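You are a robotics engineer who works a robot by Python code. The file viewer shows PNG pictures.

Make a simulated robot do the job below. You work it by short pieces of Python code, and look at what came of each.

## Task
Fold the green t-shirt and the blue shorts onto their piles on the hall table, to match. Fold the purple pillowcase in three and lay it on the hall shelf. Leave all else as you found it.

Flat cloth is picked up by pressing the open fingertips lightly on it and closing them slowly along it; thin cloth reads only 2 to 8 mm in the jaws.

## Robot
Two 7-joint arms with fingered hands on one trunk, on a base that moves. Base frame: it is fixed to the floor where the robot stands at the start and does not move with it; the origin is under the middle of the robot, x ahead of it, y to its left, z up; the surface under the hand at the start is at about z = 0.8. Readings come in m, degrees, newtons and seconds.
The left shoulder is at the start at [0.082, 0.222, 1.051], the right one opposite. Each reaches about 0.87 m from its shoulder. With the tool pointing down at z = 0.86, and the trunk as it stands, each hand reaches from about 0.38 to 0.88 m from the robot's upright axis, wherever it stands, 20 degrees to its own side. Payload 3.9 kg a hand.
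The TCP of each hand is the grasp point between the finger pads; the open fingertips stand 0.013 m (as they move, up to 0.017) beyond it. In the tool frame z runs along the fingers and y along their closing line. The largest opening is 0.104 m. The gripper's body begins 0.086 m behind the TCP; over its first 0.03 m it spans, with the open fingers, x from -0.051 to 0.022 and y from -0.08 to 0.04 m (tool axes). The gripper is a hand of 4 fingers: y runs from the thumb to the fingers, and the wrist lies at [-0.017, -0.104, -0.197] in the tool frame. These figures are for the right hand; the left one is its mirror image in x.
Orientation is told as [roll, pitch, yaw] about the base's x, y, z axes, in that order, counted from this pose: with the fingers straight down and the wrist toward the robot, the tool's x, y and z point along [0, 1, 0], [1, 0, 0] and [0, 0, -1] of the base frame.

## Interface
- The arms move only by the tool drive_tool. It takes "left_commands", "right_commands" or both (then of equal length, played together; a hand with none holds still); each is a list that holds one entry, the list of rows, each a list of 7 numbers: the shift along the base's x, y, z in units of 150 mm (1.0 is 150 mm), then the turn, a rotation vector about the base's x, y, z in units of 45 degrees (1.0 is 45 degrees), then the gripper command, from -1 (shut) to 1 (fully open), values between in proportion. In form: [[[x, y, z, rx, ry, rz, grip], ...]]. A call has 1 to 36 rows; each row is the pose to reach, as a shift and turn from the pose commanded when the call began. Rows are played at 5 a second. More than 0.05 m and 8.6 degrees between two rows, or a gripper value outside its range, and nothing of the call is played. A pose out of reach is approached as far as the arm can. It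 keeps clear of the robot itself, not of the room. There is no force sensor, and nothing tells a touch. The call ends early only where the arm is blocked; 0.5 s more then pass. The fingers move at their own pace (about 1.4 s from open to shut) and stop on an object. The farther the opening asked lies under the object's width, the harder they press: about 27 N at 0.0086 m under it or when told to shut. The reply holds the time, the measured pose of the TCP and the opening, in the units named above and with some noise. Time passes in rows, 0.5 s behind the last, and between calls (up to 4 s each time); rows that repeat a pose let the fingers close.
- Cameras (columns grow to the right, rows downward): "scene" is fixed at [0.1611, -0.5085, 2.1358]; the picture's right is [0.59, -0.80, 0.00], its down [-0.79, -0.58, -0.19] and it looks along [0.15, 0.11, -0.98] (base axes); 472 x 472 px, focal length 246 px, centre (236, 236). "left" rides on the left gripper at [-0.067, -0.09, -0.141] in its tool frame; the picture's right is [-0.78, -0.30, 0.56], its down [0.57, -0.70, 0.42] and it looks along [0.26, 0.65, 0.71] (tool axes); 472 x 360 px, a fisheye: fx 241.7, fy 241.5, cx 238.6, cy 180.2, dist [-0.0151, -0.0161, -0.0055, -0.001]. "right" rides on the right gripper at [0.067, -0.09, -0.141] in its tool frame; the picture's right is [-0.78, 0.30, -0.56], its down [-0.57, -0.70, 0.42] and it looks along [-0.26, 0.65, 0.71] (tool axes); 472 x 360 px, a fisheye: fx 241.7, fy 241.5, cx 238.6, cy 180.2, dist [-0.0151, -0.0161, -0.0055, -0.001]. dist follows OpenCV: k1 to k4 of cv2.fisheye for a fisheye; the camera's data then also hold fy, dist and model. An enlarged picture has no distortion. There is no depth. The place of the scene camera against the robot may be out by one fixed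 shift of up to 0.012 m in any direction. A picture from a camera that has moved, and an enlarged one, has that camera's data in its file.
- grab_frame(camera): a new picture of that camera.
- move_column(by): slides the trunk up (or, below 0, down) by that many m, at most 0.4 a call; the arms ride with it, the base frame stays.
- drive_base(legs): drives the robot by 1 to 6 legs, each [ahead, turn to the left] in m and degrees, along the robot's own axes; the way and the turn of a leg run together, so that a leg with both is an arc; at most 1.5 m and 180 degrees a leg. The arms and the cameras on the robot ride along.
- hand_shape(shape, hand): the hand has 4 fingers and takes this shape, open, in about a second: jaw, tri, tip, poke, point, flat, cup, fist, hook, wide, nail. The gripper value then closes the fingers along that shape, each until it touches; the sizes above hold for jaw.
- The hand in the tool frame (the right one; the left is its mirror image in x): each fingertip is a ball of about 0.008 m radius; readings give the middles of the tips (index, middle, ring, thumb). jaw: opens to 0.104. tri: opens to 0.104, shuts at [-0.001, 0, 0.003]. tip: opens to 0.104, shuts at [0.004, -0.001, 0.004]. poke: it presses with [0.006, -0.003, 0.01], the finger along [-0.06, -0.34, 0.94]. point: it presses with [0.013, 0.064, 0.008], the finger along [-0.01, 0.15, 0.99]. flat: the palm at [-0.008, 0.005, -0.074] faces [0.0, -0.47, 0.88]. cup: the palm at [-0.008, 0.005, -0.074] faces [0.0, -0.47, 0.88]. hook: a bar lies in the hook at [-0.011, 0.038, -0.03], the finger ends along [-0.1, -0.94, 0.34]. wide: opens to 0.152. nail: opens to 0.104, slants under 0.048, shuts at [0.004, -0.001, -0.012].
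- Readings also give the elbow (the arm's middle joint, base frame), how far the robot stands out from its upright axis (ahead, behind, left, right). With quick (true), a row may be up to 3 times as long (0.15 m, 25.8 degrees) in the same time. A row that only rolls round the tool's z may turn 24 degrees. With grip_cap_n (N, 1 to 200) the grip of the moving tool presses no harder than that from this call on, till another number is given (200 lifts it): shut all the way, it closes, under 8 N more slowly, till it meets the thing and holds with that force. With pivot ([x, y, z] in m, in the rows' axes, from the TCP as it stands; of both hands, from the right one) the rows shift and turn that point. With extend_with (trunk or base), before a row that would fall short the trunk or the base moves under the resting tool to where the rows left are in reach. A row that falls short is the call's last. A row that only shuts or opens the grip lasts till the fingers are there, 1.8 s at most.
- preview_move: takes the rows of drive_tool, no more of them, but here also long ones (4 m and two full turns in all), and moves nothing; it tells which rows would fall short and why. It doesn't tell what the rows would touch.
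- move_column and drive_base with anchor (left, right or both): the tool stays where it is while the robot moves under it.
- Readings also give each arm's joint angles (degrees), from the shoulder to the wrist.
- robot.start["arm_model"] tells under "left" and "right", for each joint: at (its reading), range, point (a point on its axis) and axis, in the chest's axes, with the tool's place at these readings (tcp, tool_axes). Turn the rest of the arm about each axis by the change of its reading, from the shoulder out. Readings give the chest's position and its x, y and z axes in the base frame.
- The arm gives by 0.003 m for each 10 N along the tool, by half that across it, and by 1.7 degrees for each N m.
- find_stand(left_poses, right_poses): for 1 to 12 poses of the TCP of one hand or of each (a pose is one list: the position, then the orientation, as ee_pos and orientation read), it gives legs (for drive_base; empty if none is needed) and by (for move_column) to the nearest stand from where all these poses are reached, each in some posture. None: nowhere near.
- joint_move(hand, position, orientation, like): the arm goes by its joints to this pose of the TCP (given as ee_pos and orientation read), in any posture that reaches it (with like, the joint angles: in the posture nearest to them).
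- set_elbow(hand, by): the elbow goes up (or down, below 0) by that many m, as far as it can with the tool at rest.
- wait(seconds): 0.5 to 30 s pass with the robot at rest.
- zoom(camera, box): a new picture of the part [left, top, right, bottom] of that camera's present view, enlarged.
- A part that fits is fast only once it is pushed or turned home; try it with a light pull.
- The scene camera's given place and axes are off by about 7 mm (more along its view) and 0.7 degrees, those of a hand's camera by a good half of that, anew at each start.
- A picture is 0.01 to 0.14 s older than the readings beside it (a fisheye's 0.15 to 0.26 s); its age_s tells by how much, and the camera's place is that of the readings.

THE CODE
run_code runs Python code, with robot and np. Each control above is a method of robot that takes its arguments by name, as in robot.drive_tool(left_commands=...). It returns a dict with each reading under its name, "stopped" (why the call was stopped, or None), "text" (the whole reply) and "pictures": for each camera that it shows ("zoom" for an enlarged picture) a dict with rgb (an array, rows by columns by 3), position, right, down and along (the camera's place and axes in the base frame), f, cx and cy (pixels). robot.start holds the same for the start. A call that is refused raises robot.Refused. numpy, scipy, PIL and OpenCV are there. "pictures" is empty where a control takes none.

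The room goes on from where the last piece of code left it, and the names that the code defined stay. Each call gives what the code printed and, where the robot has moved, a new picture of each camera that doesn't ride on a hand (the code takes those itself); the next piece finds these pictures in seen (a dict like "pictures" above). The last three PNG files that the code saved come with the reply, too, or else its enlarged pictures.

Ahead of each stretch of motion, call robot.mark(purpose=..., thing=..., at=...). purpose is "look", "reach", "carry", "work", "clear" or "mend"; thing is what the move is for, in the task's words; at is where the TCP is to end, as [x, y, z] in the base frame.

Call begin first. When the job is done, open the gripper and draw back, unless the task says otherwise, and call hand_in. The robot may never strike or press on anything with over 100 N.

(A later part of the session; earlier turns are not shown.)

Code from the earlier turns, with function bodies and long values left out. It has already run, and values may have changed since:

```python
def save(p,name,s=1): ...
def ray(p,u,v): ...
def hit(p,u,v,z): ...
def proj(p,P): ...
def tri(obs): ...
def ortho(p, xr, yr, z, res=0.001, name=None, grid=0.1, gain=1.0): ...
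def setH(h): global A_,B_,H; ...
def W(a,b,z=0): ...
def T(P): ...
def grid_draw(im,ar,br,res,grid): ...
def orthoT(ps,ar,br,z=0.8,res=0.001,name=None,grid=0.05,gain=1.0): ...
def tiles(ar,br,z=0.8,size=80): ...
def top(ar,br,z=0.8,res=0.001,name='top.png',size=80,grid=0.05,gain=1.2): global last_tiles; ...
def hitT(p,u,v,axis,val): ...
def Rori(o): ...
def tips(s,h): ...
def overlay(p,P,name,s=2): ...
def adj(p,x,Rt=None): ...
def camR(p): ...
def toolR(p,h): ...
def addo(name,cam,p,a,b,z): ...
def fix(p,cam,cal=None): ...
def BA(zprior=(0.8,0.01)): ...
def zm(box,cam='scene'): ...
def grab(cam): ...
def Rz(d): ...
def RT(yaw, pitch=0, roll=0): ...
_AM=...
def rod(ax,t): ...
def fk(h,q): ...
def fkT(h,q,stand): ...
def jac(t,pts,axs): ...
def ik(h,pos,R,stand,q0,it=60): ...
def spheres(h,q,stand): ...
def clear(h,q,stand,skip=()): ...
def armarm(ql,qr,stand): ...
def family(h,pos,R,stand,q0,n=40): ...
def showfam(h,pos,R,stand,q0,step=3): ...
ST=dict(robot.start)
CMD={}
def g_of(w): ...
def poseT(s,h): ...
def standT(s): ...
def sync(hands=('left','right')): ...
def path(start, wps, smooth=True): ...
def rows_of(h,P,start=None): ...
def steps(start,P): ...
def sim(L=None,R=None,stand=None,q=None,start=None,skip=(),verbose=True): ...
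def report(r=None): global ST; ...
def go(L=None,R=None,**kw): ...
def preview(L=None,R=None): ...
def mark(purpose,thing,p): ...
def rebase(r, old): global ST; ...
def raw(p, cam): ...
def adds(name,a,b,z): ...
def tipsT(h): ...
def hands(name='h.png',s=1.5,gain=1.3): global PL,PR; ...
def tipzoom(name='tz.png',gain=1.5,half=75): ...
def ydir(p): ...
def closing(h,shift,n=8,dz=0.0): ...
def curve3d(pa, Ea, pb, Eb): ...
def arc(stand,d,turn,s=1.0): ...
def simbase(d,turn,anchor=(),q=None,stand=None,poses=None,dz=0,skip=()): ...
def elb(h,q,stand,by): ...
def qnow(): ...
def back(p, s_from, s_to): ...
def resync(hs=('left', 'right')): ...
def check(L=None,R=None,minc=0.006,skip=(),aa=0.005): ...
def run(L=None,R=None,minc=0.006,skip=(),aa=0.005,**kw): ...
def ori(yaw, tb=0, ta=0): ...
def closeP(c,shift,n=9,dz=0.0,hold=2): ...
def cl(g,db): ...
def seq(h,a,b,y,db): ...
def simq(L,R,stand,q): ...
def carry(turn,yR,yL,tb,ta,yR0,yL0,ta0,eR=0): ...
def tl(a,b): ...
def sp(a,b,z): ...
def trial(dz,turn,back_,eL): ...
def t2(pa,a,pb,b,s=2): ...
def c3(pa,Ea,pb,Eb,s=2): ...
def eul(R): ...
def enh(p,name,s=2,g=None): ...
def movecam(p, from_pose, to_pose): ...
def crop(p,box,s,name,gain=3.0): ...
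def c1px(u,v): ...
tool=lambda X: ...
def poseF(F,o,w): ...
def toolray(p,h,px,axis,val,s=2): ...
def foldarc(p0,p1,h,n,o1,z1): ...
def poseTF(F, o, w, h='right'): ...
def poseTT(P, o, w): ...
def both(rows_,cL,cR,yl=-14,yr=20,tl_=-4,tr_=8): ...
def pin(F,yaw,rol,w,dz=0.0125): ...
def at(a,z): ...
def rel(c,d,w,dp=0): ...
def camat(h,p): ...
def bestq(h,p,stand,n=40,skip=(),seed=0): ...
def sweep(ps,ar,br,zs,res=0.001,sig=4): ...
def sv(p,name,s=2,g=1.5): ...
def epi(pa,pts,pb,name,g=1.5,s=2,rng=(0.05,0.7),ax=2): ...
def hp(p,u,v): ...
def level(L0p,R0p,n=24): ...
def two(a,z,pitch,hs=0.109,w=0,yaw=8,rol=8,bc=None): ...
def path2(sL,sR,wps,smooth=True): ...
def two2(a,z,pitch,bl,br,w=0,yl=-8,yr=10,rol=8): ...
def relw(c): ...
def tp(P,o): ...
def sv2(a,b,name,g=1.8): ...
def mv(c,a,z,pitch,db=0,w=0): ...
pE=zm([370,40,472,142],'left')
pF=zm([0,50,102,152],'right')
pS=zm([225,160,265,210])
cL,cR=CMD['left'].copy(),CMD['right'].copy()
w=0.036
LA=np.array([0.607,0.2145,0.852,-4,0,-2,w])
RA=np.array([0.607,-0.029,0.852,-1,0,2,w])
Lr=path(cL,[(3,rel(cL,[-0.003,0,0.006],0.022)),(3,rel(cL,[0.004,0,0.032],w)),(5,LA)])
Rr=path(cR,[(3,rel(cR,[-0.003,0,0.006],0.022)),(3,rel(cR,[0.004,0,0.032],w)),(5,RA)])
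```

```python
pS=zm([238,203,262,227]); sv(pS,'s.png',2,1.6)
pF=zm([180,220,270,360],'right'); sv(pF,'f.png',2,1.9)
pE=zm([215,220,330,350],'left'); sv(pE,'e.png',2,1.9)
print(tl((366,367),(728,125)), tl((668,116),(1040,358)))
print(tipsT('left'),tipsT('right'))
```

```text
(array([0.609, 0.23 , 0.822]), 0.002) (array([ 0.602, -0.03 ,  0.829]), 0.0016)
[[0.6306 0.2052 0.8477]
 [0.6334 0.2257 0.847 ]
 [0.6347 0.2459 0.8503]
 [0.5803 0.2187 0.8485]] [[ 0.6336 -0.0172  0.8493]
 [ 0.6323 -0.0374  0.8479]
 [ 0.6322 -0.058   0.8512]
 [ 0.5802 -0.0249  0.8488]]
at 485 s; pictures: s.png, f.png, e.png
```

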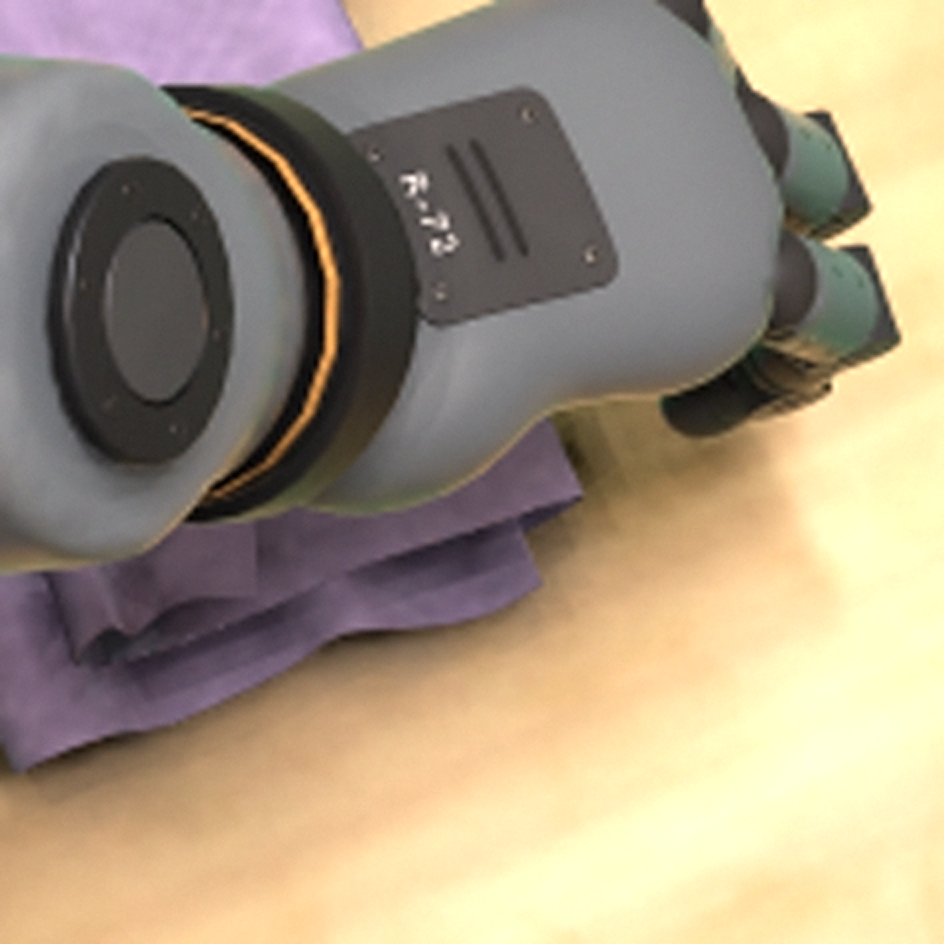

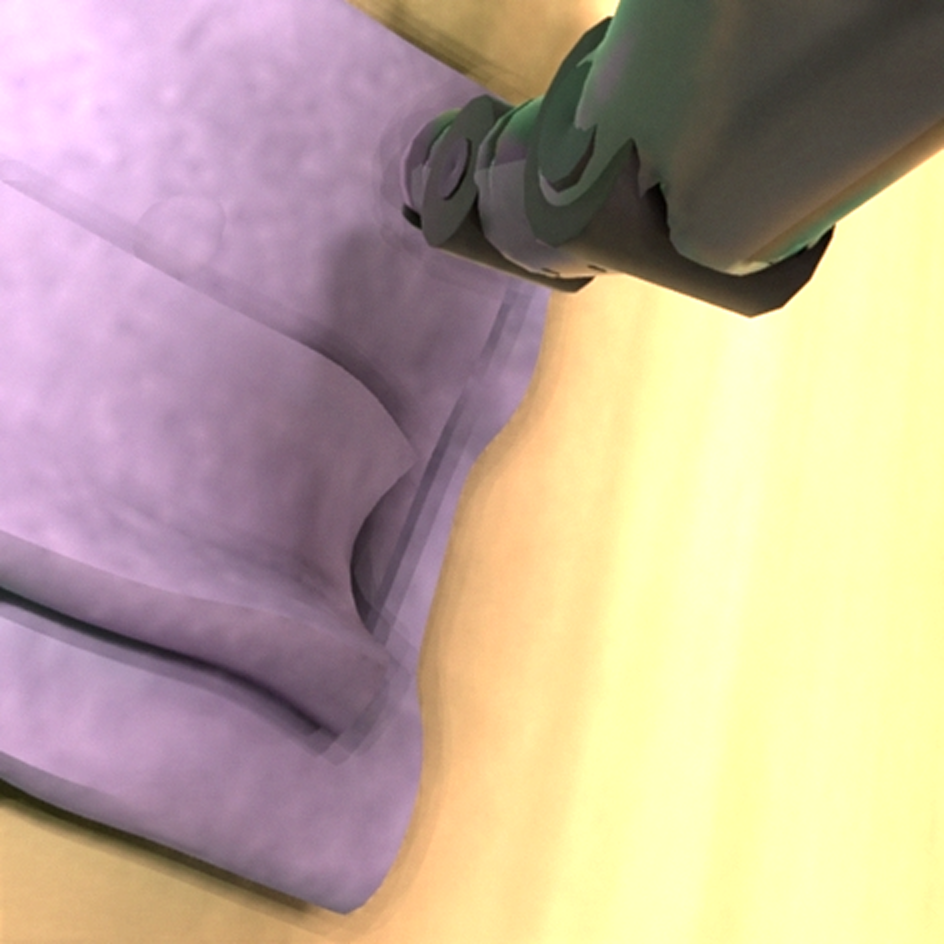

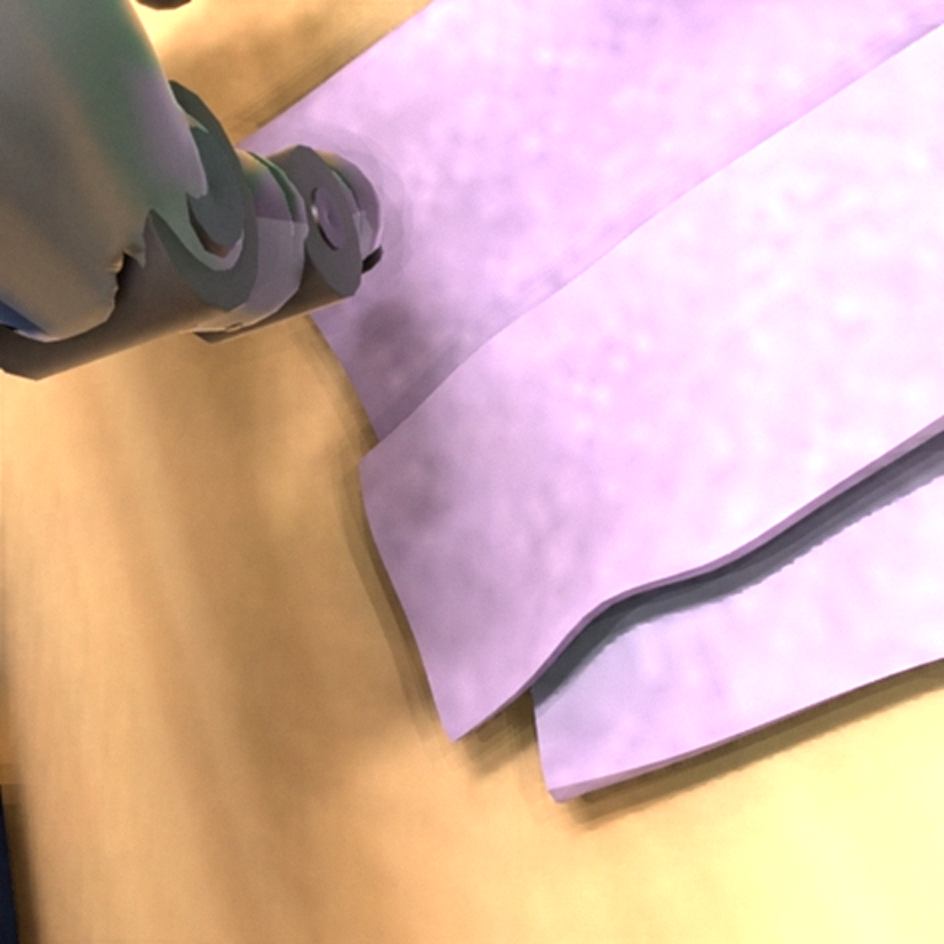

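```python
res=[]
s0=standT(ST)
for turn in (-32,-38,-44,-50):
  for d in (0.0,0.06,0.12):
    sd=arc(s0,d,turn); 
    for zc in (1.42,1.48):
        sd=sd[:3]+(zc,)
        out=[]
        for h,p in (('left',[0.805,-0.245,1.195,-12,-18,-2,0]),('right',[0.805,-0.467,1.195,-8,-18,2,0])):
            b=bestq(h,p,sd,n=6,skip=('heaps','shelf'))
            out.append(b[0] if b else None)
        if all(o is not None for o in out):
            print(turn,d,zc,np.round(sd,3),[(o[1],o[2],o[3][3]) for o in out])
        else: print(turn,d,zc,'no',[o is not None for o in out])
```

```text
-32 0.0 1.42 no [True, False]
-32 0.0 1.48 no [True, False]
-32 0.06 1.42 [ 9.5000e-02  1.8000e-02 -2.4972e+01  1.4200e+00] [(4, (0.088, 'fing-bracket'), np.int64(72)), (15, (0.1, 'hand-fwall'), np.int64(26))]
-32 0.06 1.48 [ 9.5000e-02  1.8000e-02 -2.4972e+01  1.4800e+00] [(4, (0.088, 'fing-bracket'), np.int64(67)), (12, (0.1, 'hand-fwall'), np.int64(14))]
-32 0.12 1.42 [ 1.5400e-01  9.0000e-03 -2.4972e+01  1.4200e+00] [(40, (0.088, 'fing-bracket'), np.int64(95)), (8, (0.1, 'hand-fwall'), np.int64(57))]
-32 0.12 1.48 [ 1.5400e-01  9.0000e-03 -2.4972e+01  1.4800e+00] [(37, (0.088, 'fing-bracket'), np.int64(83)), (5, (0.1, 'hand-fwall'), np.int64(52))]
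-38 0.0 1.42 no [True, False]
-38 0.0 1.48 no [True, False]
-38 0.06 1.42 no [True, False]
-38 0.06 1.48 no [True, False]
-38 0.12 1.42 [ 1.5200e-01  3.0000e-03 -3.0972e+01  1.4200e+00] [(38, (0.088, 'fing-bracket'), np.int64(102)), (5, (0.1, 'hand-fwall'), np.int64(47))]
-38 0.12 1.48 [ 1.5200e-01  3.0000e-03 -3.0972e+01  1.4800e+00] [(38, (0.088, 'fing-bracket'), np.int64(93)), (18, (0.034, 'fore-bolt'), np.int64(44))]
-44 0.0 1.42 no [True, False]
-44 0.0 1.48 no [True, False]
-44 0.06 1.42 no [True, False]
-44 0.06 1.48 no [True, False]
-44 0.12 1.42 [ 1.5000e-01 -3.0000e-03 -3.6972e+01  1.4200e+00] [(36, (0.088, 'fing-bracket'), np.int64(108)), (8, (0.1, 'hand-fwall'), np.int64(34))]
-44 0.12 1.48 [ 1.5000e-01 -3.0000e-03 -3.6972e+01  1.4800e+00] [(37, (0.088, 'fing-bracket'), np.int64(100)), (10, (0.1, 'hand-fwall'), np.int64(26))]
-50 0.0 1.42 no [True, False]
-50 0.0 1.48 no [True, False]
-50 0.06 1.42 no [True, False]
-50 0.06 1.48 no [True, False]
-50 0.12 1.42 [ 1.4700e-01 -9.0000e-03 -4.2972e+01  1.4200e+00] [(30, (0.088, 'fing-bracket'), np.int64(114)), (13, (0.051, 'fore-door'), np.int64(15))]
-50 0.12 1.48 [ 1.4700e-01 -9.0000e-03 -4.2972e+01  1.4800e+00] [(37, (0.088, 'fing-bracket'), np.int64(107)), (15, (0.1, 'hand-fwall'), np.int64(17))]
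at 485 s; pictures: none, as the robot has not moved
```

```python
print([ (k,v) for k,v in ST.items() if 'out' in k or 'stand' in k or 'extent' in k])
def carry_plan(d,turn,zc,verbose=True,q=None,start=None,el=0.0,lift=None):
    q=q or {h:np.array(ST[h+'_joint angles']) for h in CMD}
    st=start or CMD
    s0=standT(ST)
    # lift
    Lu=np.array([0.64,0.200,1.10,-8,-15,-2,0]); Ru=np.array([0.64,-0.022,1.10,0,-15,2,0])
    if lift is not None: Lu,Ru=lift
    Lr=path(st['left'],[(6,[0.57,0.200,0.90,-5,-3,-2,0]),(12,Lu)]); Rr=path(st['right'],[(6,[0.57,-0.022,0.90,-1,-3,2,0]),(12,Ru)])
    print('lift'); q=sim(Lr,Rr,q=q,start=st,skip=('heaps','table'))
    print('column'); q,s1=simbase(0,0,q=q,dz=zc-s0[3],skip=('heaps',))
    if el: q['right']=elb('right',q['right'],s1,el)
    print('base'); q,s2=simbase(d,turn,q=q,stand=s1,skip=('heaps',))
    st={'left':back(Lu,s2,s0),'right':back(Ru,s2,s0)}
    def P(a,z,pitch): return np.array([a,-0.245,z,-12,pitch,-2,0]),np.array([a,-0.467,z,-8,pitch,2,0])
    Lr,Rr=path2(st['left'],st['right'],[(8,P(0.70,1.315,-20)),(6,P(0.735,1.265,-18)),(8,P(0.80,1.197,-14))])
    print('place'); q=sim(Lr,Rr,q=q,stand=s2,start=st,skip=('heaps','shelf'))
    return q
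st0={'left':np.array([0.585,0.200,0.8135,-4,2,-2,0]),'right':np.array([0.585,-0.022,0.8135,-1,2,2,0])}
for d,turn,zc,el in ((0.10,-30,1.48,0),(0.10,-30,1.48,-0.05),(0.10,-24,1.48,0)):
    print('======',d,turn,zc,el); carry_plan(d,turn,zc,start=st0,el=el)
```

```text
[('stands out', [0.654, 0.239, 0.473, 0.427]), ("left joints allow a turn about the tool's z of", [140.0, -150.0]), ("right joints allow a turn about the tool's z of", [90.0, -230.0]), ('left hand out of reach, approached as far as the arm can', 'row 6 (row 6: the arm is stretched; short by 0.006 m and 0.0 degrees)')]
====== 0.1 -30 1.48 0
lift
  left n 18 step (0.024, 1.4) err 0.0002 clear (0.083, 'upper-lwall', 11) marg (21, 'j4', 11) q [ 45  56 -44 120  34 -66  54] elb [0.25 0.48 1.16]
  right n 18 step (0.024, 1.3) err 0.0003 clear (0.073, 'upper-handle', 8) marg (20, 'j4', 10) q [ 33  34 -33 122   8 -94  57] elb [ 0.33 -0.29  1.07]
  arm-arm (0.059, 'cam-cam', 0)
column
 base -> [0.037 0.027 7.028 1.48 ] err 0.0000 {'left': (0.087, 'upper-lwall', np.float64(0.07)), 'right': (0.09, 'upper-handle', np.float64(0.07)), 'aa': (0.072, 'cam-cam')}
    left [ 45  56 -44 120  34 -66  54] elb [0.25 0.48 1.38] tcp [0.64 0.2  1.32]
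    right [ 33  34 -33 122   8 -94  57] elb [ 0.33 -0.29  1.29] tcp [ 0.64  -0.022  1.32 ]
base
 base -> [ 1.3500e-01  1.3000e-02 -2.2972e+01  1.4800e+00] err 0.0000 {'left': (0.094, 'upper-lwall', np.float64(0.07)), 'right': (0.01, 'upper-knob', np.float64(0.8)), 'aa': (0.072, 'cam-cam')}
    left [ 45  56 -44 120  34 -66  54] elb [0.55 0.3  1.38] tcp [ 0.744 -0.138  1.32 ]
    right [ 33  34 -33 122   8 -94  57] elb [ 0.23 -0.41  1.29] tcp [ 0.633 -0.331  1.32 ]
place
  left n 22 step (0.021, 4.9) err 0.0002 clear (0.089, 'fing-bracket', 21) marg (20, 'j6', 7) q [ 56  26 -63  80  12 -72  82] elb [0.55 0.14 1.35]
  right n 22 step (0.027, 4.1) err 0.0003 clear (-0.005, 'upper-door', 7) marg (22, 'j4', 0) q [ 49  29 -32  63  39 -46  14] elb [ 0.31 -0.4   1.34]
  arm-arm (0.062, 'cam-cam', 4)
====== 0.1 -30 1.48 -0.05
lift
  left n 18 step (0.024, 1.4) err 0.0002 clear (0.083, 'upper-lwall', 11) marg (21, 'j4', 11) q [ 45  56 -44 120  34 -66  54] elb [0.25 0.48 1.16]
  right n 18 step (0.024, 1.3) err 0.0003 clear (0.073, 'upper-handle', 8) marg (20, 'j4', 10) q [ 33  34 -33 122   8 -94  57] elb [ 0.33 -0.29  1.07]
  arm-arm (0.059, 'cam-cam', 0)
column
 base -> [0.037 0.027 7.028 1.48 ] err 0.0000 {'left': (0.087, 'upper-lwall', np.float64(0.07)), 'right': (0.09, 'upper-handle', np.float64(0.07)), 'aa': (0.072, 'cam-cam')}
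    left [ 45  56 -44 120  34 -66  54] elb [0.25 0.48 1.38] tcp [0.64 0.2  1.32]
    right [ 33  34 -33 122   8 -94  57] elb [ 0.33 -0.29  1.29] tcp [ 0.64  -0.022  1.32 ]
base
 base -> [ 1.3500e-01  1.3000e-02 -2.2972e+01  1.4800e+00] err 0.0000 {'left': (0.094, 'upper-lwall', np.float64(0.07)), 'right': (0.077, 'upper-knob', np.float64(1.0)), 'aa': (0.072, 'cam-cam')}
    left [ 45  56 -44 120  34 -66  54] elb [0.55 0.3  1.38] tcp [ 0.744 -0.138  1.32 ]
    right [ 27  13 -24 119  -7 -95  38] elb [ 0.25 -0.32  1.24] tcp [ 0.632 -0.331  1.319]
place
  left n 22 step (0.021, 4.9) err 0.0002 clear (0.089, 'fing-bracket', 21) marg (20, 'j6', 7) q [ 56  26 -63  80  12 -72  82] elb [0.55 0.14 1.35]
  right n 22 step (0.027, 4.1) err 0.0003 clear (0.017, 'upper-knob', 9) marg (21, 'j6', 0) q [ 47  18 -14  61  28 -52   2] elb [ 0.32 -0.36  1.31]
  arm-arm (0.062, 'cam-cam', 4)
====== 0.1 -24 1.48 0
lift
  left n 18 step (0.024, 1.4) err 0.0002 clear (0.083, 'upper-lwall', 11) marg (21, 'j4', 11) q [ 45  56 -44 120  34 -66  54] elb [0.25 0.48 1.16]
  right n 18 step (0.024, 1.3) err 0.0003 clear (0.073, 'upper-handle', 8) marg (20, 'j4', 10) q [ 33  34 -33 122   8 -94  57] elb [ 0.33 -0.29  1.07]
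  arm-arm (0.059, 'cam-cam', 0)
column
 base -> [0.037 0.027 7.028 1.48 ] err 0.0000 {'left': (0.087, 'upper-lwall', np.float64(0.07)), 'right': (0.09, 'upper-handle', np.float64(0.07)), 'aa': (0.072, 'cam-cam')}
    left [ 45  56 -44 120  34 -66  54] elb [0.25 0.48 1.38] tcp [0.64 0.2  1.32]
    right [ 33  34 -33 122   8 -94  57] elb [ 0.33 -0.29  1.29] tcp [ 0.64  -0.022  1.32 ]
base
 base -> [  0.136   0.018 -16.972   1.48 ] err 0.0000 {'left': (0.093, 'upper-lwall', np.float64(0.07)), 'right': (0.0, 'upper-knob', np.float64(1.0)), 'aa': (0.072, 'cam-cam')}
    left [ 45  56 -44 120  34 -66  54] elb [0.52 0.34 1.38] tcp [ 0.757 -0.069  1.32 ]
    right [ 33  34 -33 122   8 -94  57] elb [ 0.28 -0.39  1.29] tcp [ 0.667 -0.272  1.32 ]
place
  left n 22 step (0.034, 3.8) err 0.0003 clear (0.089, 'fing-bracket', 21) marg (23, 'j6', 6) q [ 62  17 -67  71  13 -68  81] elb [0.53 0.13 1.36]
  right n 22 step (0.036, 3.1) err 0.0003 clear (-0.005, 'upper-door', 7) marg (21, 'j4', 0) q [ 41  36 -26  71  38 -48  15] elb [ 0.31 -0.41  1.32]
  arm-arm (0.064, 'cam-cam', 4)
at 485 s; pictures: none, as the robot has not moved
```

```python
import io,contextlib
def minclear(h,rows,q,stand,skip):
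    worst=(9,); em=0; mg=999; rg=_AM[h][3]
    for i,p in enumerate(rows):
        q,e=ik(h,p[:3],RT(*p[3:6]),stand,q); em=max(em,e); worst=min(worst,clear(h,q,stand,skip)+(i,)); mg=min(mg,np.minimum(q-rg[:,0],rg[:,1]-q).min())
    return q,worst,em,mg
def PP(a,z,pitch,yr=-8): return np.array([a,-0.245,z,-12,pitch,-2,0]),np.array([a,-0.467,z,yr,pitch,2,0])
s0=standT(ST); q0=np.array(ST['right_joint angles'])
for Ru in (np.array([0.70,-0.03,1.11,8,-20,2,0]),np.array([0.73,-0.05,1.11,12,-25,2,0])):
  Rr=path(st0['right'],[(6,[0.57,-0.022,0.90,-1,-3,2,0]),(12,Ru)])
  q1,w1,e1,m1=minclear('right',Rr,q0,s0,('heaps','table'))
  s1=s0[:3]+(1.48,)
  for el in (-0.04,-0.07):
    q2=elb('right',q1,s1,el)
    for d,turn in ((0.10,-20),(0.10,-26),(0.10,-32)):
        wb=min(clear('right',q2,arc(s1,d,turn,s),('heaps',)) for s in np.linspace(0,1,8)); s2=arc(s1,d,turn)
        Rr2=path(back(Ru,s2,s0),[(8,PP(0.70,1.315,-22)[1]),(6,PP(0.735,1.265,-20)[1]),(8,PP(0.80,1.197,-16)[1])])
        q3,w3,e3,m3=minclear('right',Rr2,q2,s2,('heaps','shelf'))
        print(Ru[0],el,turn,w1,np.round(fkT('right',q2,s1)[2][3],2),wb,w3,'err %.3f'%e3,round(m3),np.round(q3).astype(int),np.round(fkT('right',q3,s2)[2][3],2))
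```

```text
0.7 -0.04 -20 (0.068, 'upper-handle', 9) [ 0.33 -0.25  1.26] (0.054, 'upper-knob') (0.004, 'upper-knob', 16) err 0.000 29 [ 33  31  -9  76  31 -52   6] [ 0.31 -0.37  1.29]
0.7 -0.04 -26 (0.068, 'upper-handle', 9) [ 0.33 -0.25  1.26] (0.034, 'upper-knob') (0.004, 'upper-knob', 15) err 0.000 31 [ 41  26 -16  69  31 -50   7] [ 0.31 -0.38  1.3 ]
0.7 -0.04 -32 (0.068, 'upper-handle', 9) [ 0.33 -0.25  1.26] (0.037, 'upper-knob') (0.009, 'upper-knob', 15) err 0.000 31 [ 49  20 -22  61  32 -47   6] [ 0.31 -0.37  1.32]
0.7 -0.07 -20 (0.068, 'upper-handle', 9) [ 0.3  -0.14  1.24] (0.16, 'upper-knob') (0.071, 'fore-knob', 7) err 0.000 23 [ 36  15  10  74  19 -59  -9] [ 0.34 -0.31  1.27]
0.7 -0.07 -26 (0.068, 'upper-handle', 9) [ 0.3  -0.14  1.24] (0.137, 'upper-knob') (0.065, 'fore-knob', 8) err 0.000 23 [ 42  11   4  67  19 -56  -8] [ 0.34 -0.32  1.29]
0.7 -0.07 -32 (0.068, 'upper-handle', 9) [ 0.3  -0.14  1.24] (0.119, 'upper-knob') (0.061, 'upper-knob', 7) err 0.000 23 [ 49   7  -2  58  20 -52  -7] [ 0.33 -0.32  1.31]
0.73 -0.04 -20 (0.048, 'hand-shelf', 17) [ 0.32 -0.27  1.27] (0.03, 'upper-knob') (-0.005, 'upper-knob', 16) err 0.000 32 [ 34  34 -13  76  33 -50  10] [ 0.31 -0.39  1.3 ]
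0.73 -0.04 -26 (0.048, 'hand-shelf', 17) [ 0.32 -0.27  1.27] (0.018, 'upper-knob') (-0.002, 'upper-knob', 16) err 0.000 34 [ 41  29 -20  69  33 -48  10] [ 0.31 -0.39  1.31]
0.73 -0.04 -32 (0.048, 'hand-shelf', 17) [ 0.32 -0.27  1.27] (0.028, 'fore-knob') (0.005, 'upper-knob', 16) err 0.000 34 [ 49  22 -26  61  34 -46   9] [ 0.31 -0.38  1.32]
0.73 -0.07 -20 (0.048, 'hand-shelf', 17) [ 0.31 -0.19  1.24] (0.11, 'upper-knob') (0.04, 'upper-knob', 7) err 0.000 33 [ 35  20   3  74  24 -57  -3] [ 0.33 -0.34  1.27]
0.73 -0.07 -26 (0.048, 'hand-shelf', 17) [ 0.31 -0.19  1.24] (0.088, 'upper-knob') (0.037, 'upper-knob', 7) err 0.000 33 [ 41  17  -3  67  24 -54  -2] [ 0.33 -0.34  1.29]
0.73 -0.07 -32 (0.048, 'hand-shelf', 17) [ 0.31 -0.19  1.24] (0.078, 'upper-knob') (0.037, 'fore-knob', 7) err 0.000 33 [ 48  12  -9  59  24 -50  -2] [ 0.32 -0.34  1.31]
at 485 s; pictures: none, as the robot has not moved
```

```python
cL,cR=CMD['left'].copy(),CMD['right'].copy()
w=0.038
LB=np.array([0.6035,0.1965,0.8128,-5,2,-2,w]); RB=np.array([0.6005,-0.0255,0.8125,0,2,2,w])
LA=LB.copy(); LA[2]=0.836; RA=RB.copy(); RA[2]=0.836
Lr=path(cL,[(3,LA),(4,LB)]); Rr=path(cR,[(3,RA),(4,RB)])
mark('reach','purple pillowcase',RB)
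run(Lr,Rr,skip=('heaps','table'))
print(tipsT('left'),tipsT('right'))
hands('h.png',1.5,1.3)
pE=zm([370,30,472,132],'left'); pF=zm([0,40,102,142],'right'); sv2(pE,pF,'e.png',1.7)
```

```text
left n 7 step (0.011, 1.1) err 0.0002 clear (0.119, 'upper-lwall', 0) marg (42, 'j4', 0) q [ 33  41 -61  96  21 -54  57] elb [0.23 0.43 1.07]
  right n 7 step (0.008, 1.1) err 0.0001 clear (0.083, 'upper-handle', 0) marg (39, 'j4', 0) q [ 17  31 -47 100   3 -69  63] elb [ 0.26 -0.3   1.02]
  arm-arm (0.062, 'cam-cam', 2)
t 487.1 stand [0.036 0.026 7.016 1.262]
  left [0.602  0.198  0.8155] [-5.8  1.6 -1.7] dev [-1.5  1.5  2.7] w 0.0361 q [ 32  41 -61  95  21 -53  56] elb [0.23 0.43 1.07] (0.134, 'cam-table')
  right [ 0.6    -0.0217  0.8152] [0.2 1.3 2.4] dev [-0.5  3.8  2.7] w 0.0362 q [ 17  31 -47  99   3 -67  64] elb [ 0.26 -0.29  1.02] (0.089, 'upper-handle')
[[0.6268 0.1866 0.8112]
 [0.6299 0.2059 0.8103]
 [0.6319 0.2273 0.8134]
 [0.574  0.2004 0.8129]] [[ 0.6265 -0.0123  0.8117]
 [ 0.6267 -0.0331  0.8101]
 [ 0.6269 -0.053   0.8133]
 [ 0.5734 -0.0212  0.8126]]
at 487 s; pictures: scene, h.png, e.png
```

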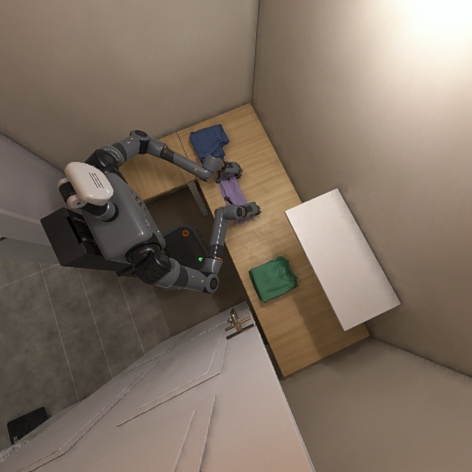

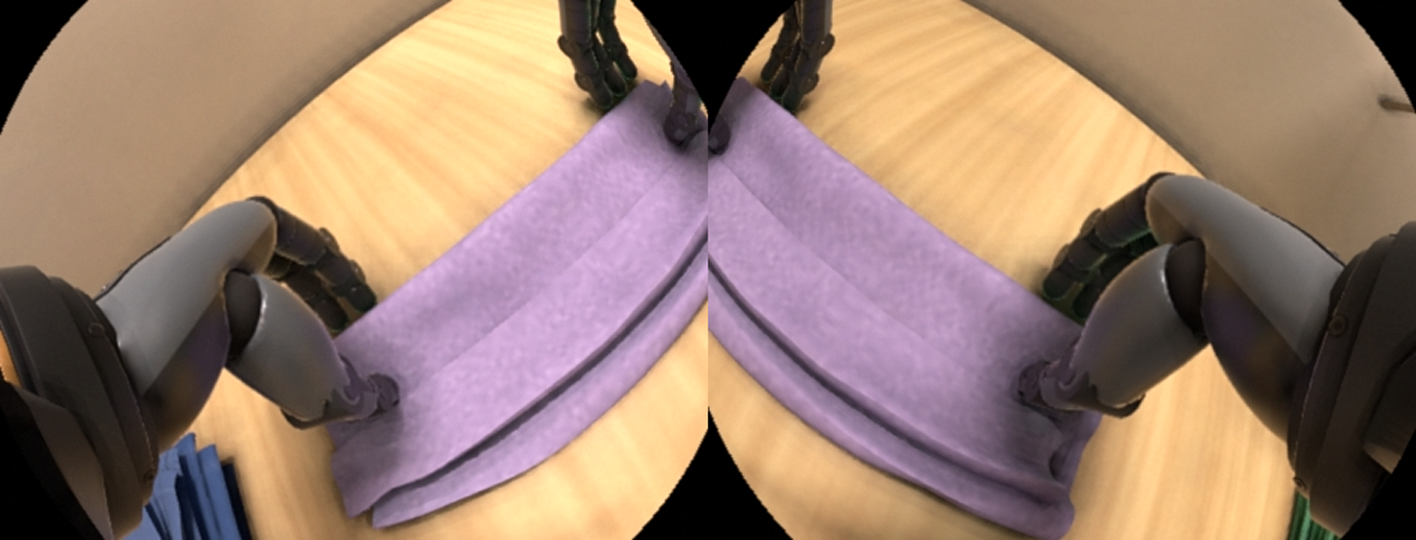

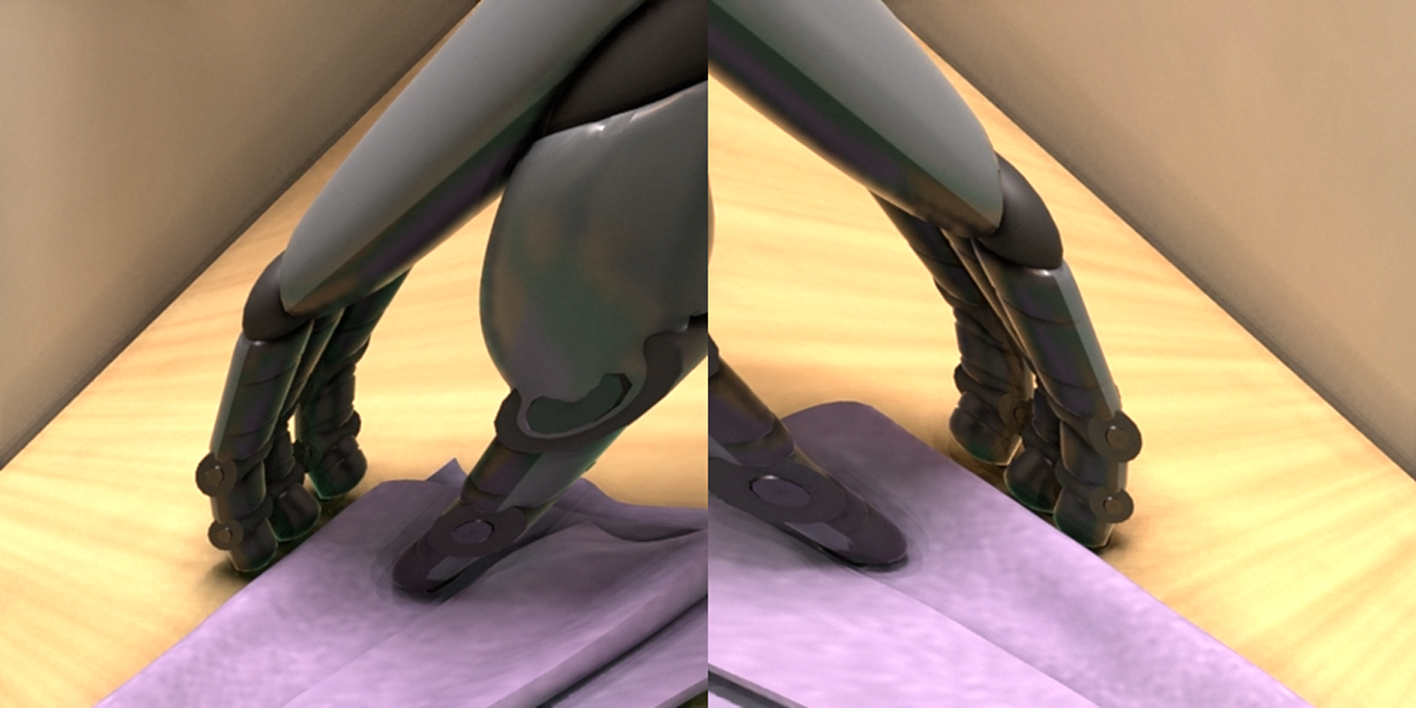

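```python
cL,cR=CMD['left'].copy(),CMD['right'].copy()
LB=rel(cL,[0,0,-0.0022],w); RB=rel(cR,[0,0,-0.0022],w)
Lr=np.vstack([path(cL,[(1,LB)]),closeP(LB,-0.017,10,0.0)]); Rr=np.vstack([path(cR,[(1,RB)]),closeP(RB,-0.017,10,0.0)])
mark('reach','purple pillowcase',Rr[-1])
run(Lr,Rr,skip=('heaps','table'),grip_cap_n=20)
print(tipsT('left'),tipsT('right'))
hands('h.png',1.5,1.3)
pE=zm([370,30,472,132],'left'); pF=zm([0,40,102,142],'right'); sv2(pE,pF,'e.png',1.7)
pE=zm([190,170,310,290],'left'); pF=zm([170,170,290,290],'right'); sv2(pE,pF,'f.png')
```

```text
left n 13 step (0.002, 0.0) err 0.0000 clear (0.13, 'upper-lwall', 10) marg (45, 'j4', 10) q [ 30  43 -61  99  19 -54  58] elb [0.22 0.44 1.07]
  right n 13 step (0.002, 0.0) err 0.0001 clear (0.087, 'upper-handle', 5) marg (42, 'j4', 8) q [ 15  32 -48 102   2 -69  65] elb [ 0.25 -0.3   1.02]
  arm-arm (0.062, 'cam-cam', 0)
t 490.1 stand [0.035 0.026 7.028 1.262]
  left [0.5863 0.1991 0.8125] [-5.7  1.5 -1.8] dev [-0.3  1.1  1.9] w 0.0066 q [ 30  43 -61  98  19 -53  57] elb [0.21 0.44 1.07] (0.129, 'upper-lwall')
  right [ 0.5834 -0.0211  0.8138] [0.2 1.2 2.5] dev [-0.1  4.4  3.5] w 0.0067 q [ 15  31 -48 102   1 -68  65] elb [ 0.25 -0.3   1.01] (0.089, 'upper-handle')
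[[0.5968 0.1904 0.8085]
 [0.598  0.2096 0.809 ]
 [0.5956 0.2285 0.8116]
 [0.5823 0.1982 0.8126]] [[ 0.5943 -0.0135  0.8101]
 [ 0.5957 -0.0321  0.8103]
 [ 0.5898 -0.0507  0.8136]
 [ 0.5806 -0.02    0.8139]]
at 490 s; pictures: scene, h.png, e.png, f.png
```

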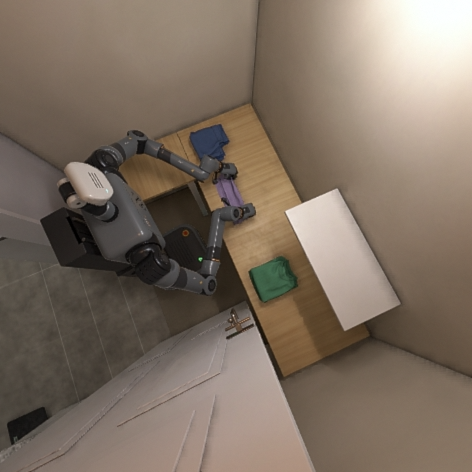

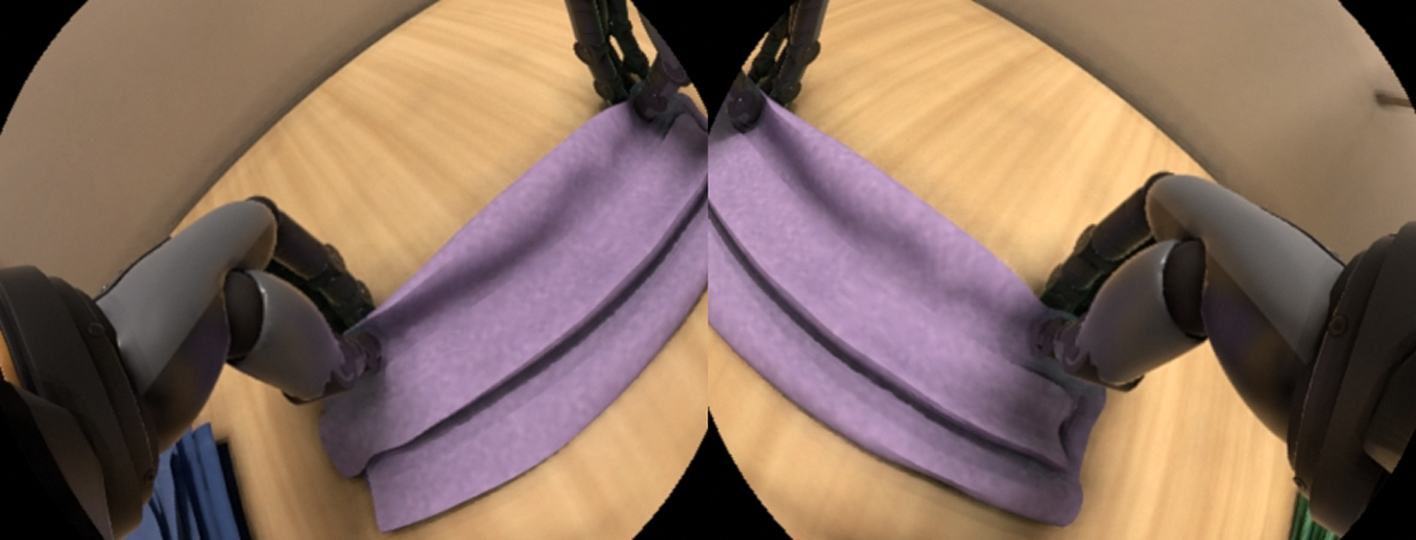

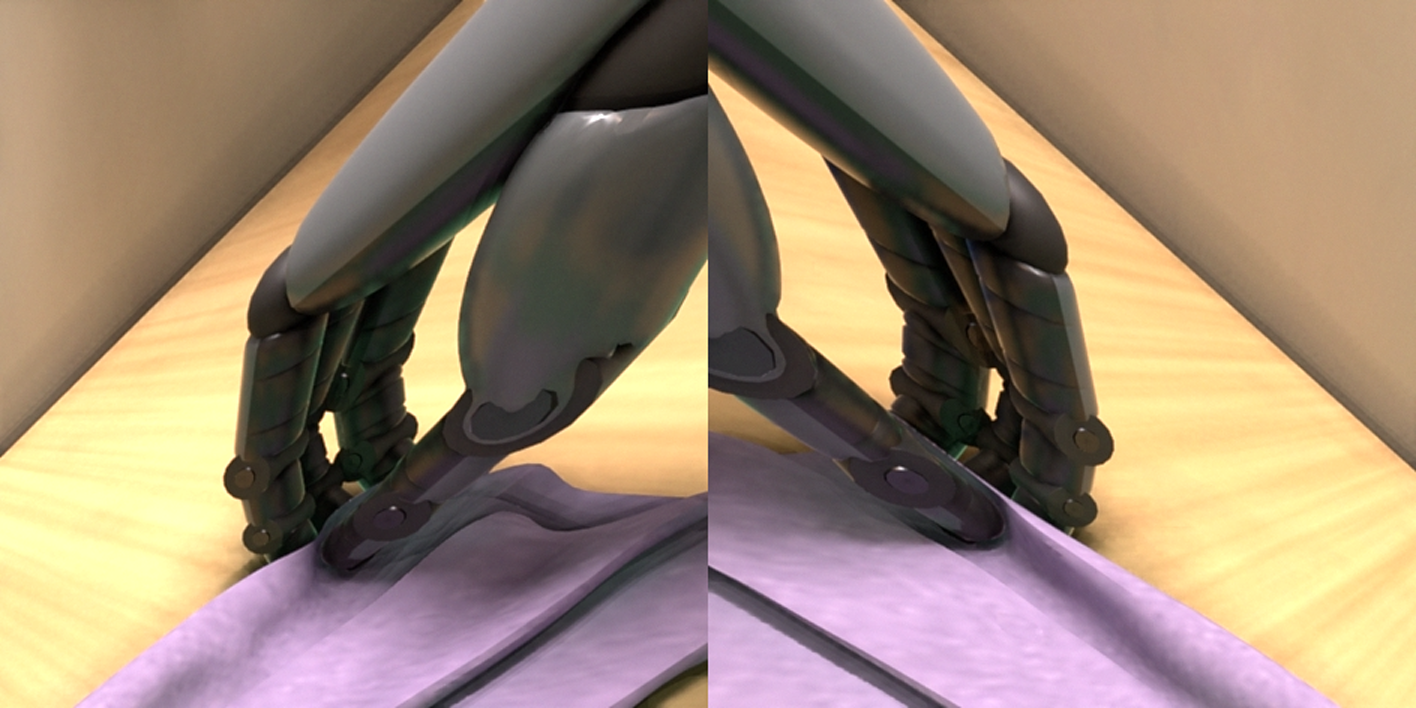

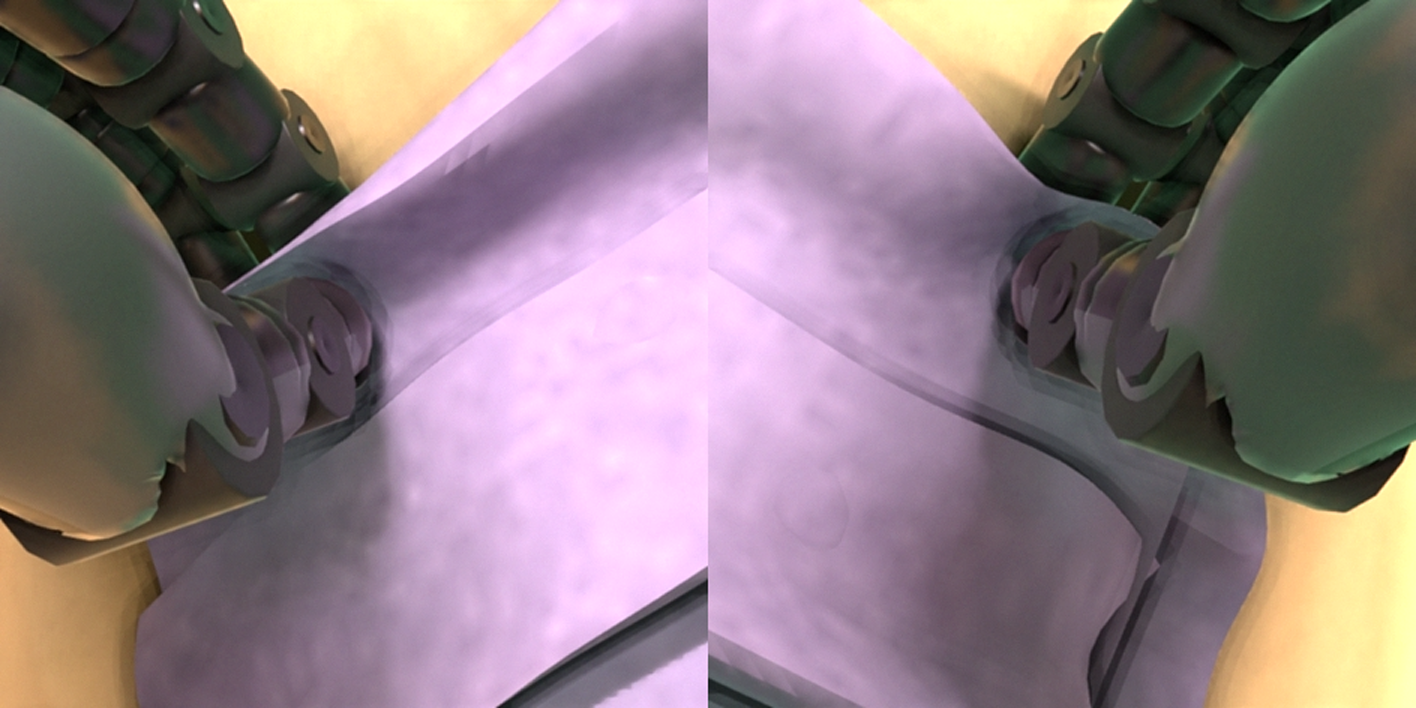

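```python
cL,cR=CMD['left'].copy(),CMD['right'].copy()
Lr=path(cL,[(7,mv(cL,0.568,0.862,-2))]); Rr=path(cR,[(7,mv(cR,0.565,0.862,-2))])
mark('carry','purple pillowcase',Rr[-1])
run(Lr,Rr,skip=('heaps','table'))
hands('h.png',1.5,1.3)
pS=zm([232,200,262,230]); sv(pS,'s.png',2,1.6)
pE=zm([360,40,472,170],'left'); pF=zm([160,200,290,330],'right'); sv2(pE,pF,'e.png',1.7)
```

```text
left n 7 step (0.012, 0.9) err 0.0001 clear (0.107, 'upper-lwall', 6) marg (33, 'j4', 6) q [ 28  48 -58 111  16 -58  61] elb [0.2  0.46 1.08]
  right n 7 step (0.012, 0.9) err 0.0002 clear (0.078, 'upper-handle', 6) marg (31, 'j4', 5) q [ 13  34 -47 113  -2 -75  66] elb [ 0.23 -0.32  1.02]
  arm-arm (0.063, 'cam-cam', 0)
t 491.9 stand [0.036 0.026 7.028 1.26 ]
  left [0.5667 0.1999 0.8607] [-5.7 -2.  -1.5] dev [-1.3  1.9 -1.3] w 0.0065 q [ 28  49 -59 111  16 -57  60] elb [0.19 0.46 1.09] (0.105, 'upper-lwall')
  right [ 0.5649 -0.023   0.8618] [ 0.2 -2.1  2.4] dev [-0.1  2.5 -0.2] w 0.0066 q [ 12  34 -47 113  -2 -74  66] elb [ 0.24 -0.32  1.02] (0.078, 'upper-handle')
at 492 s; pictures: scene, h.png, s.png, e.png
```

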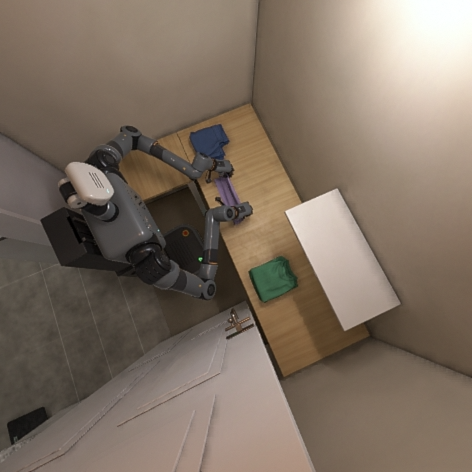

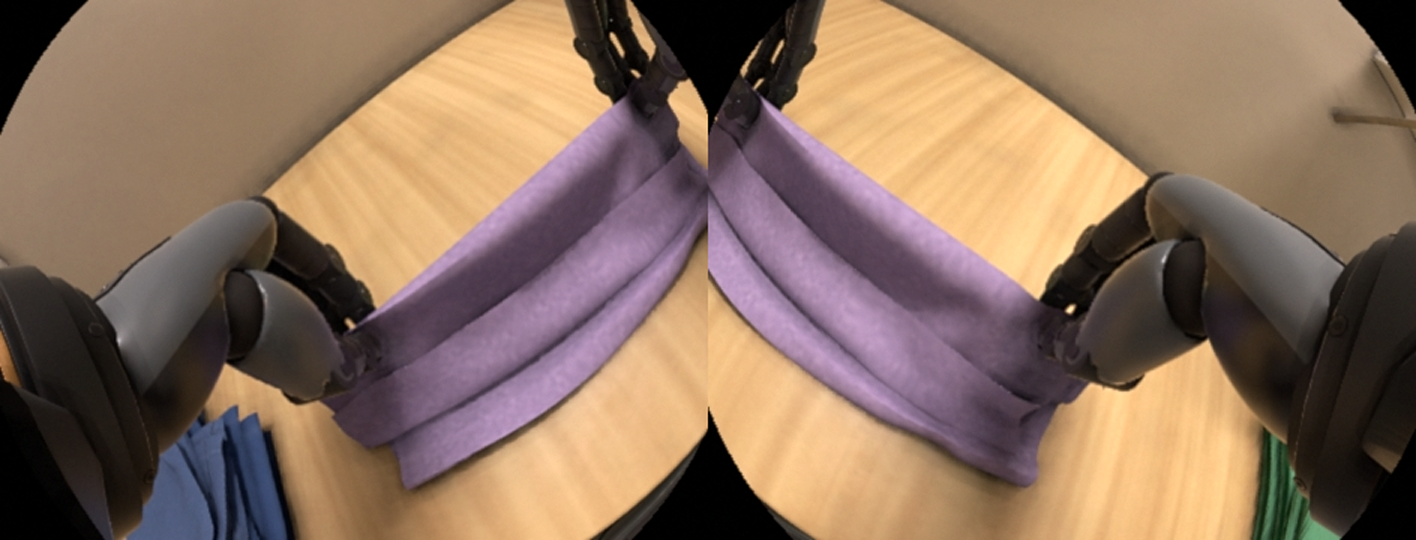

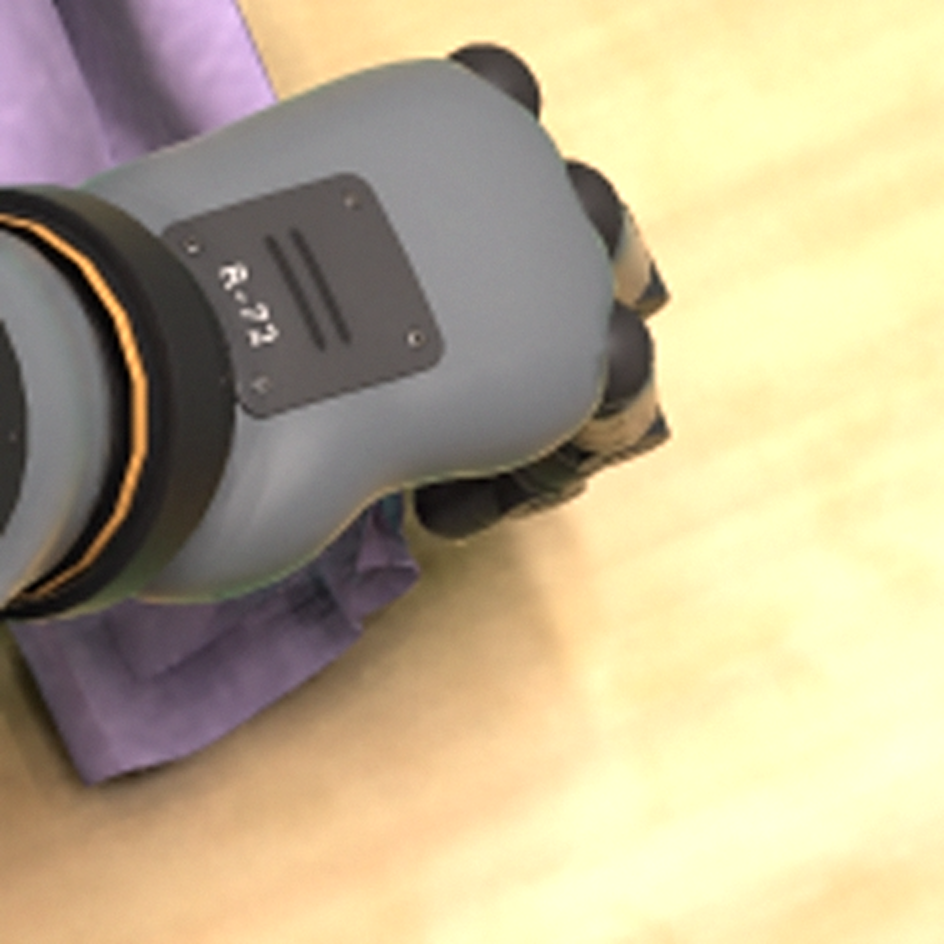

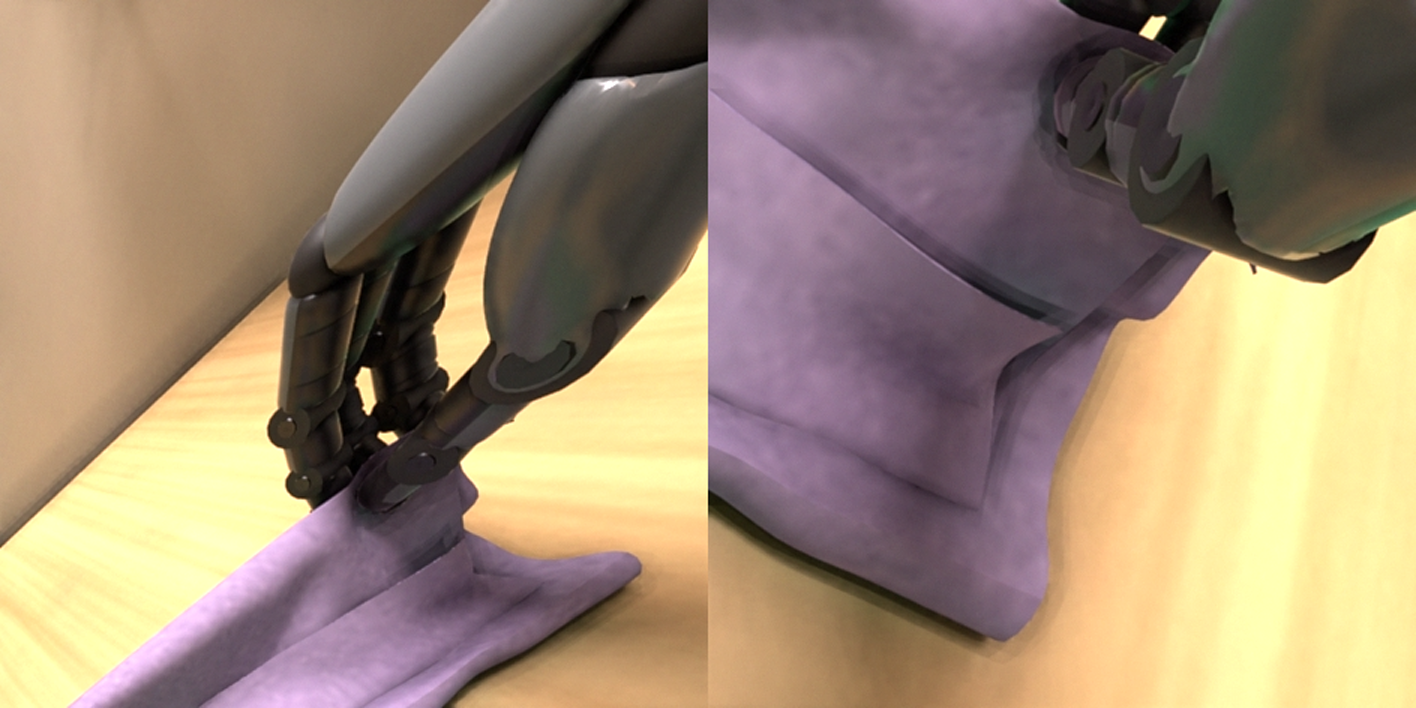

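```python
cL,cR=CMD['left'].copy(),CMD['right'].copy()
span=np.linalg.norm(cL[:2]-cR[:2]); print(span)
Ru=np.array([0.70,-0.03,1.11,8,-20,2,0]); th=np.radians(7.5)
Lu=np.array([0.70-span*np.sin(th),-0.03+span*np.cos(th),1.11,2,-20,-2,0])
Lr=path(cL,[(5,mv(cL,0.553,0.91,-4)),(4,mv(cL,0.562,0.965,-8)),(11,Lu)]); Rr=path(cR,[(5,mv(cR,0.551,0.91,-4)),(4,mv(cR,0.565,0.965,-8)),(11,Ru)])
print(np.round(np.linalg.norm(Lr[:,:3]-Rr[:,:3],axis=1),4))
mark('carry','purple pillowcase',Ru)
run(Lr,Rr,skip=('heaps','table'))
hands('h.png',1.5,1.3)
```

```text
0.2235017826012783
[0.2235 0.2235 0.2235 0.2235 0.2235 0.2235 0.2235 0.2235 0.2235 0.2235
 0.2234 0.2234 0.2233 0.2233 0.2233 0.2233 0.2234 0.2234 0.2235 0.2235]
  left n 20 step (0.022, 1.7) err 0.0002 clear (0.081, 'upper-lwall', 8) marg (18, 'j4', 8) q [ 48  48 -47 115  21 -72  63] elb [0.28 0.45 1.15]
  right n 20 step (0.024, 1.8) err 0.0003 clear (0.063, 'upper-handle', 11) marg (17, 'j4', 9) q [ 36  38 -31 114  14 -77  49] elb [ 0.34 -0.31  1.09]
  arm-arm (0.064, 'cam-cam', 0)
t 496.4 stand [0.036 0.026 7.028 1.26 ]
  left [0.6711 0.1926 1.1097] [  1.5 -20.   -1.6] dev [ 0.3  1.  -0.3] w 0.0062 q [ 47  48 -47 115  20 -72  63] elb [0.28 0.45 1.15] (0.115, 'upper-lwall')
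  right [ 0.702  -0.0259  1.1105] [  7.7 -20.2   2.5] dev [2.  4.1 0.5] w 0.0061 q [ 35  37 -31 114  13 -77  50] elb [ 0.34 -0.3   1.08] (0.076, 'upper-handle')
at 497 s; pictures: scene, h.png
```

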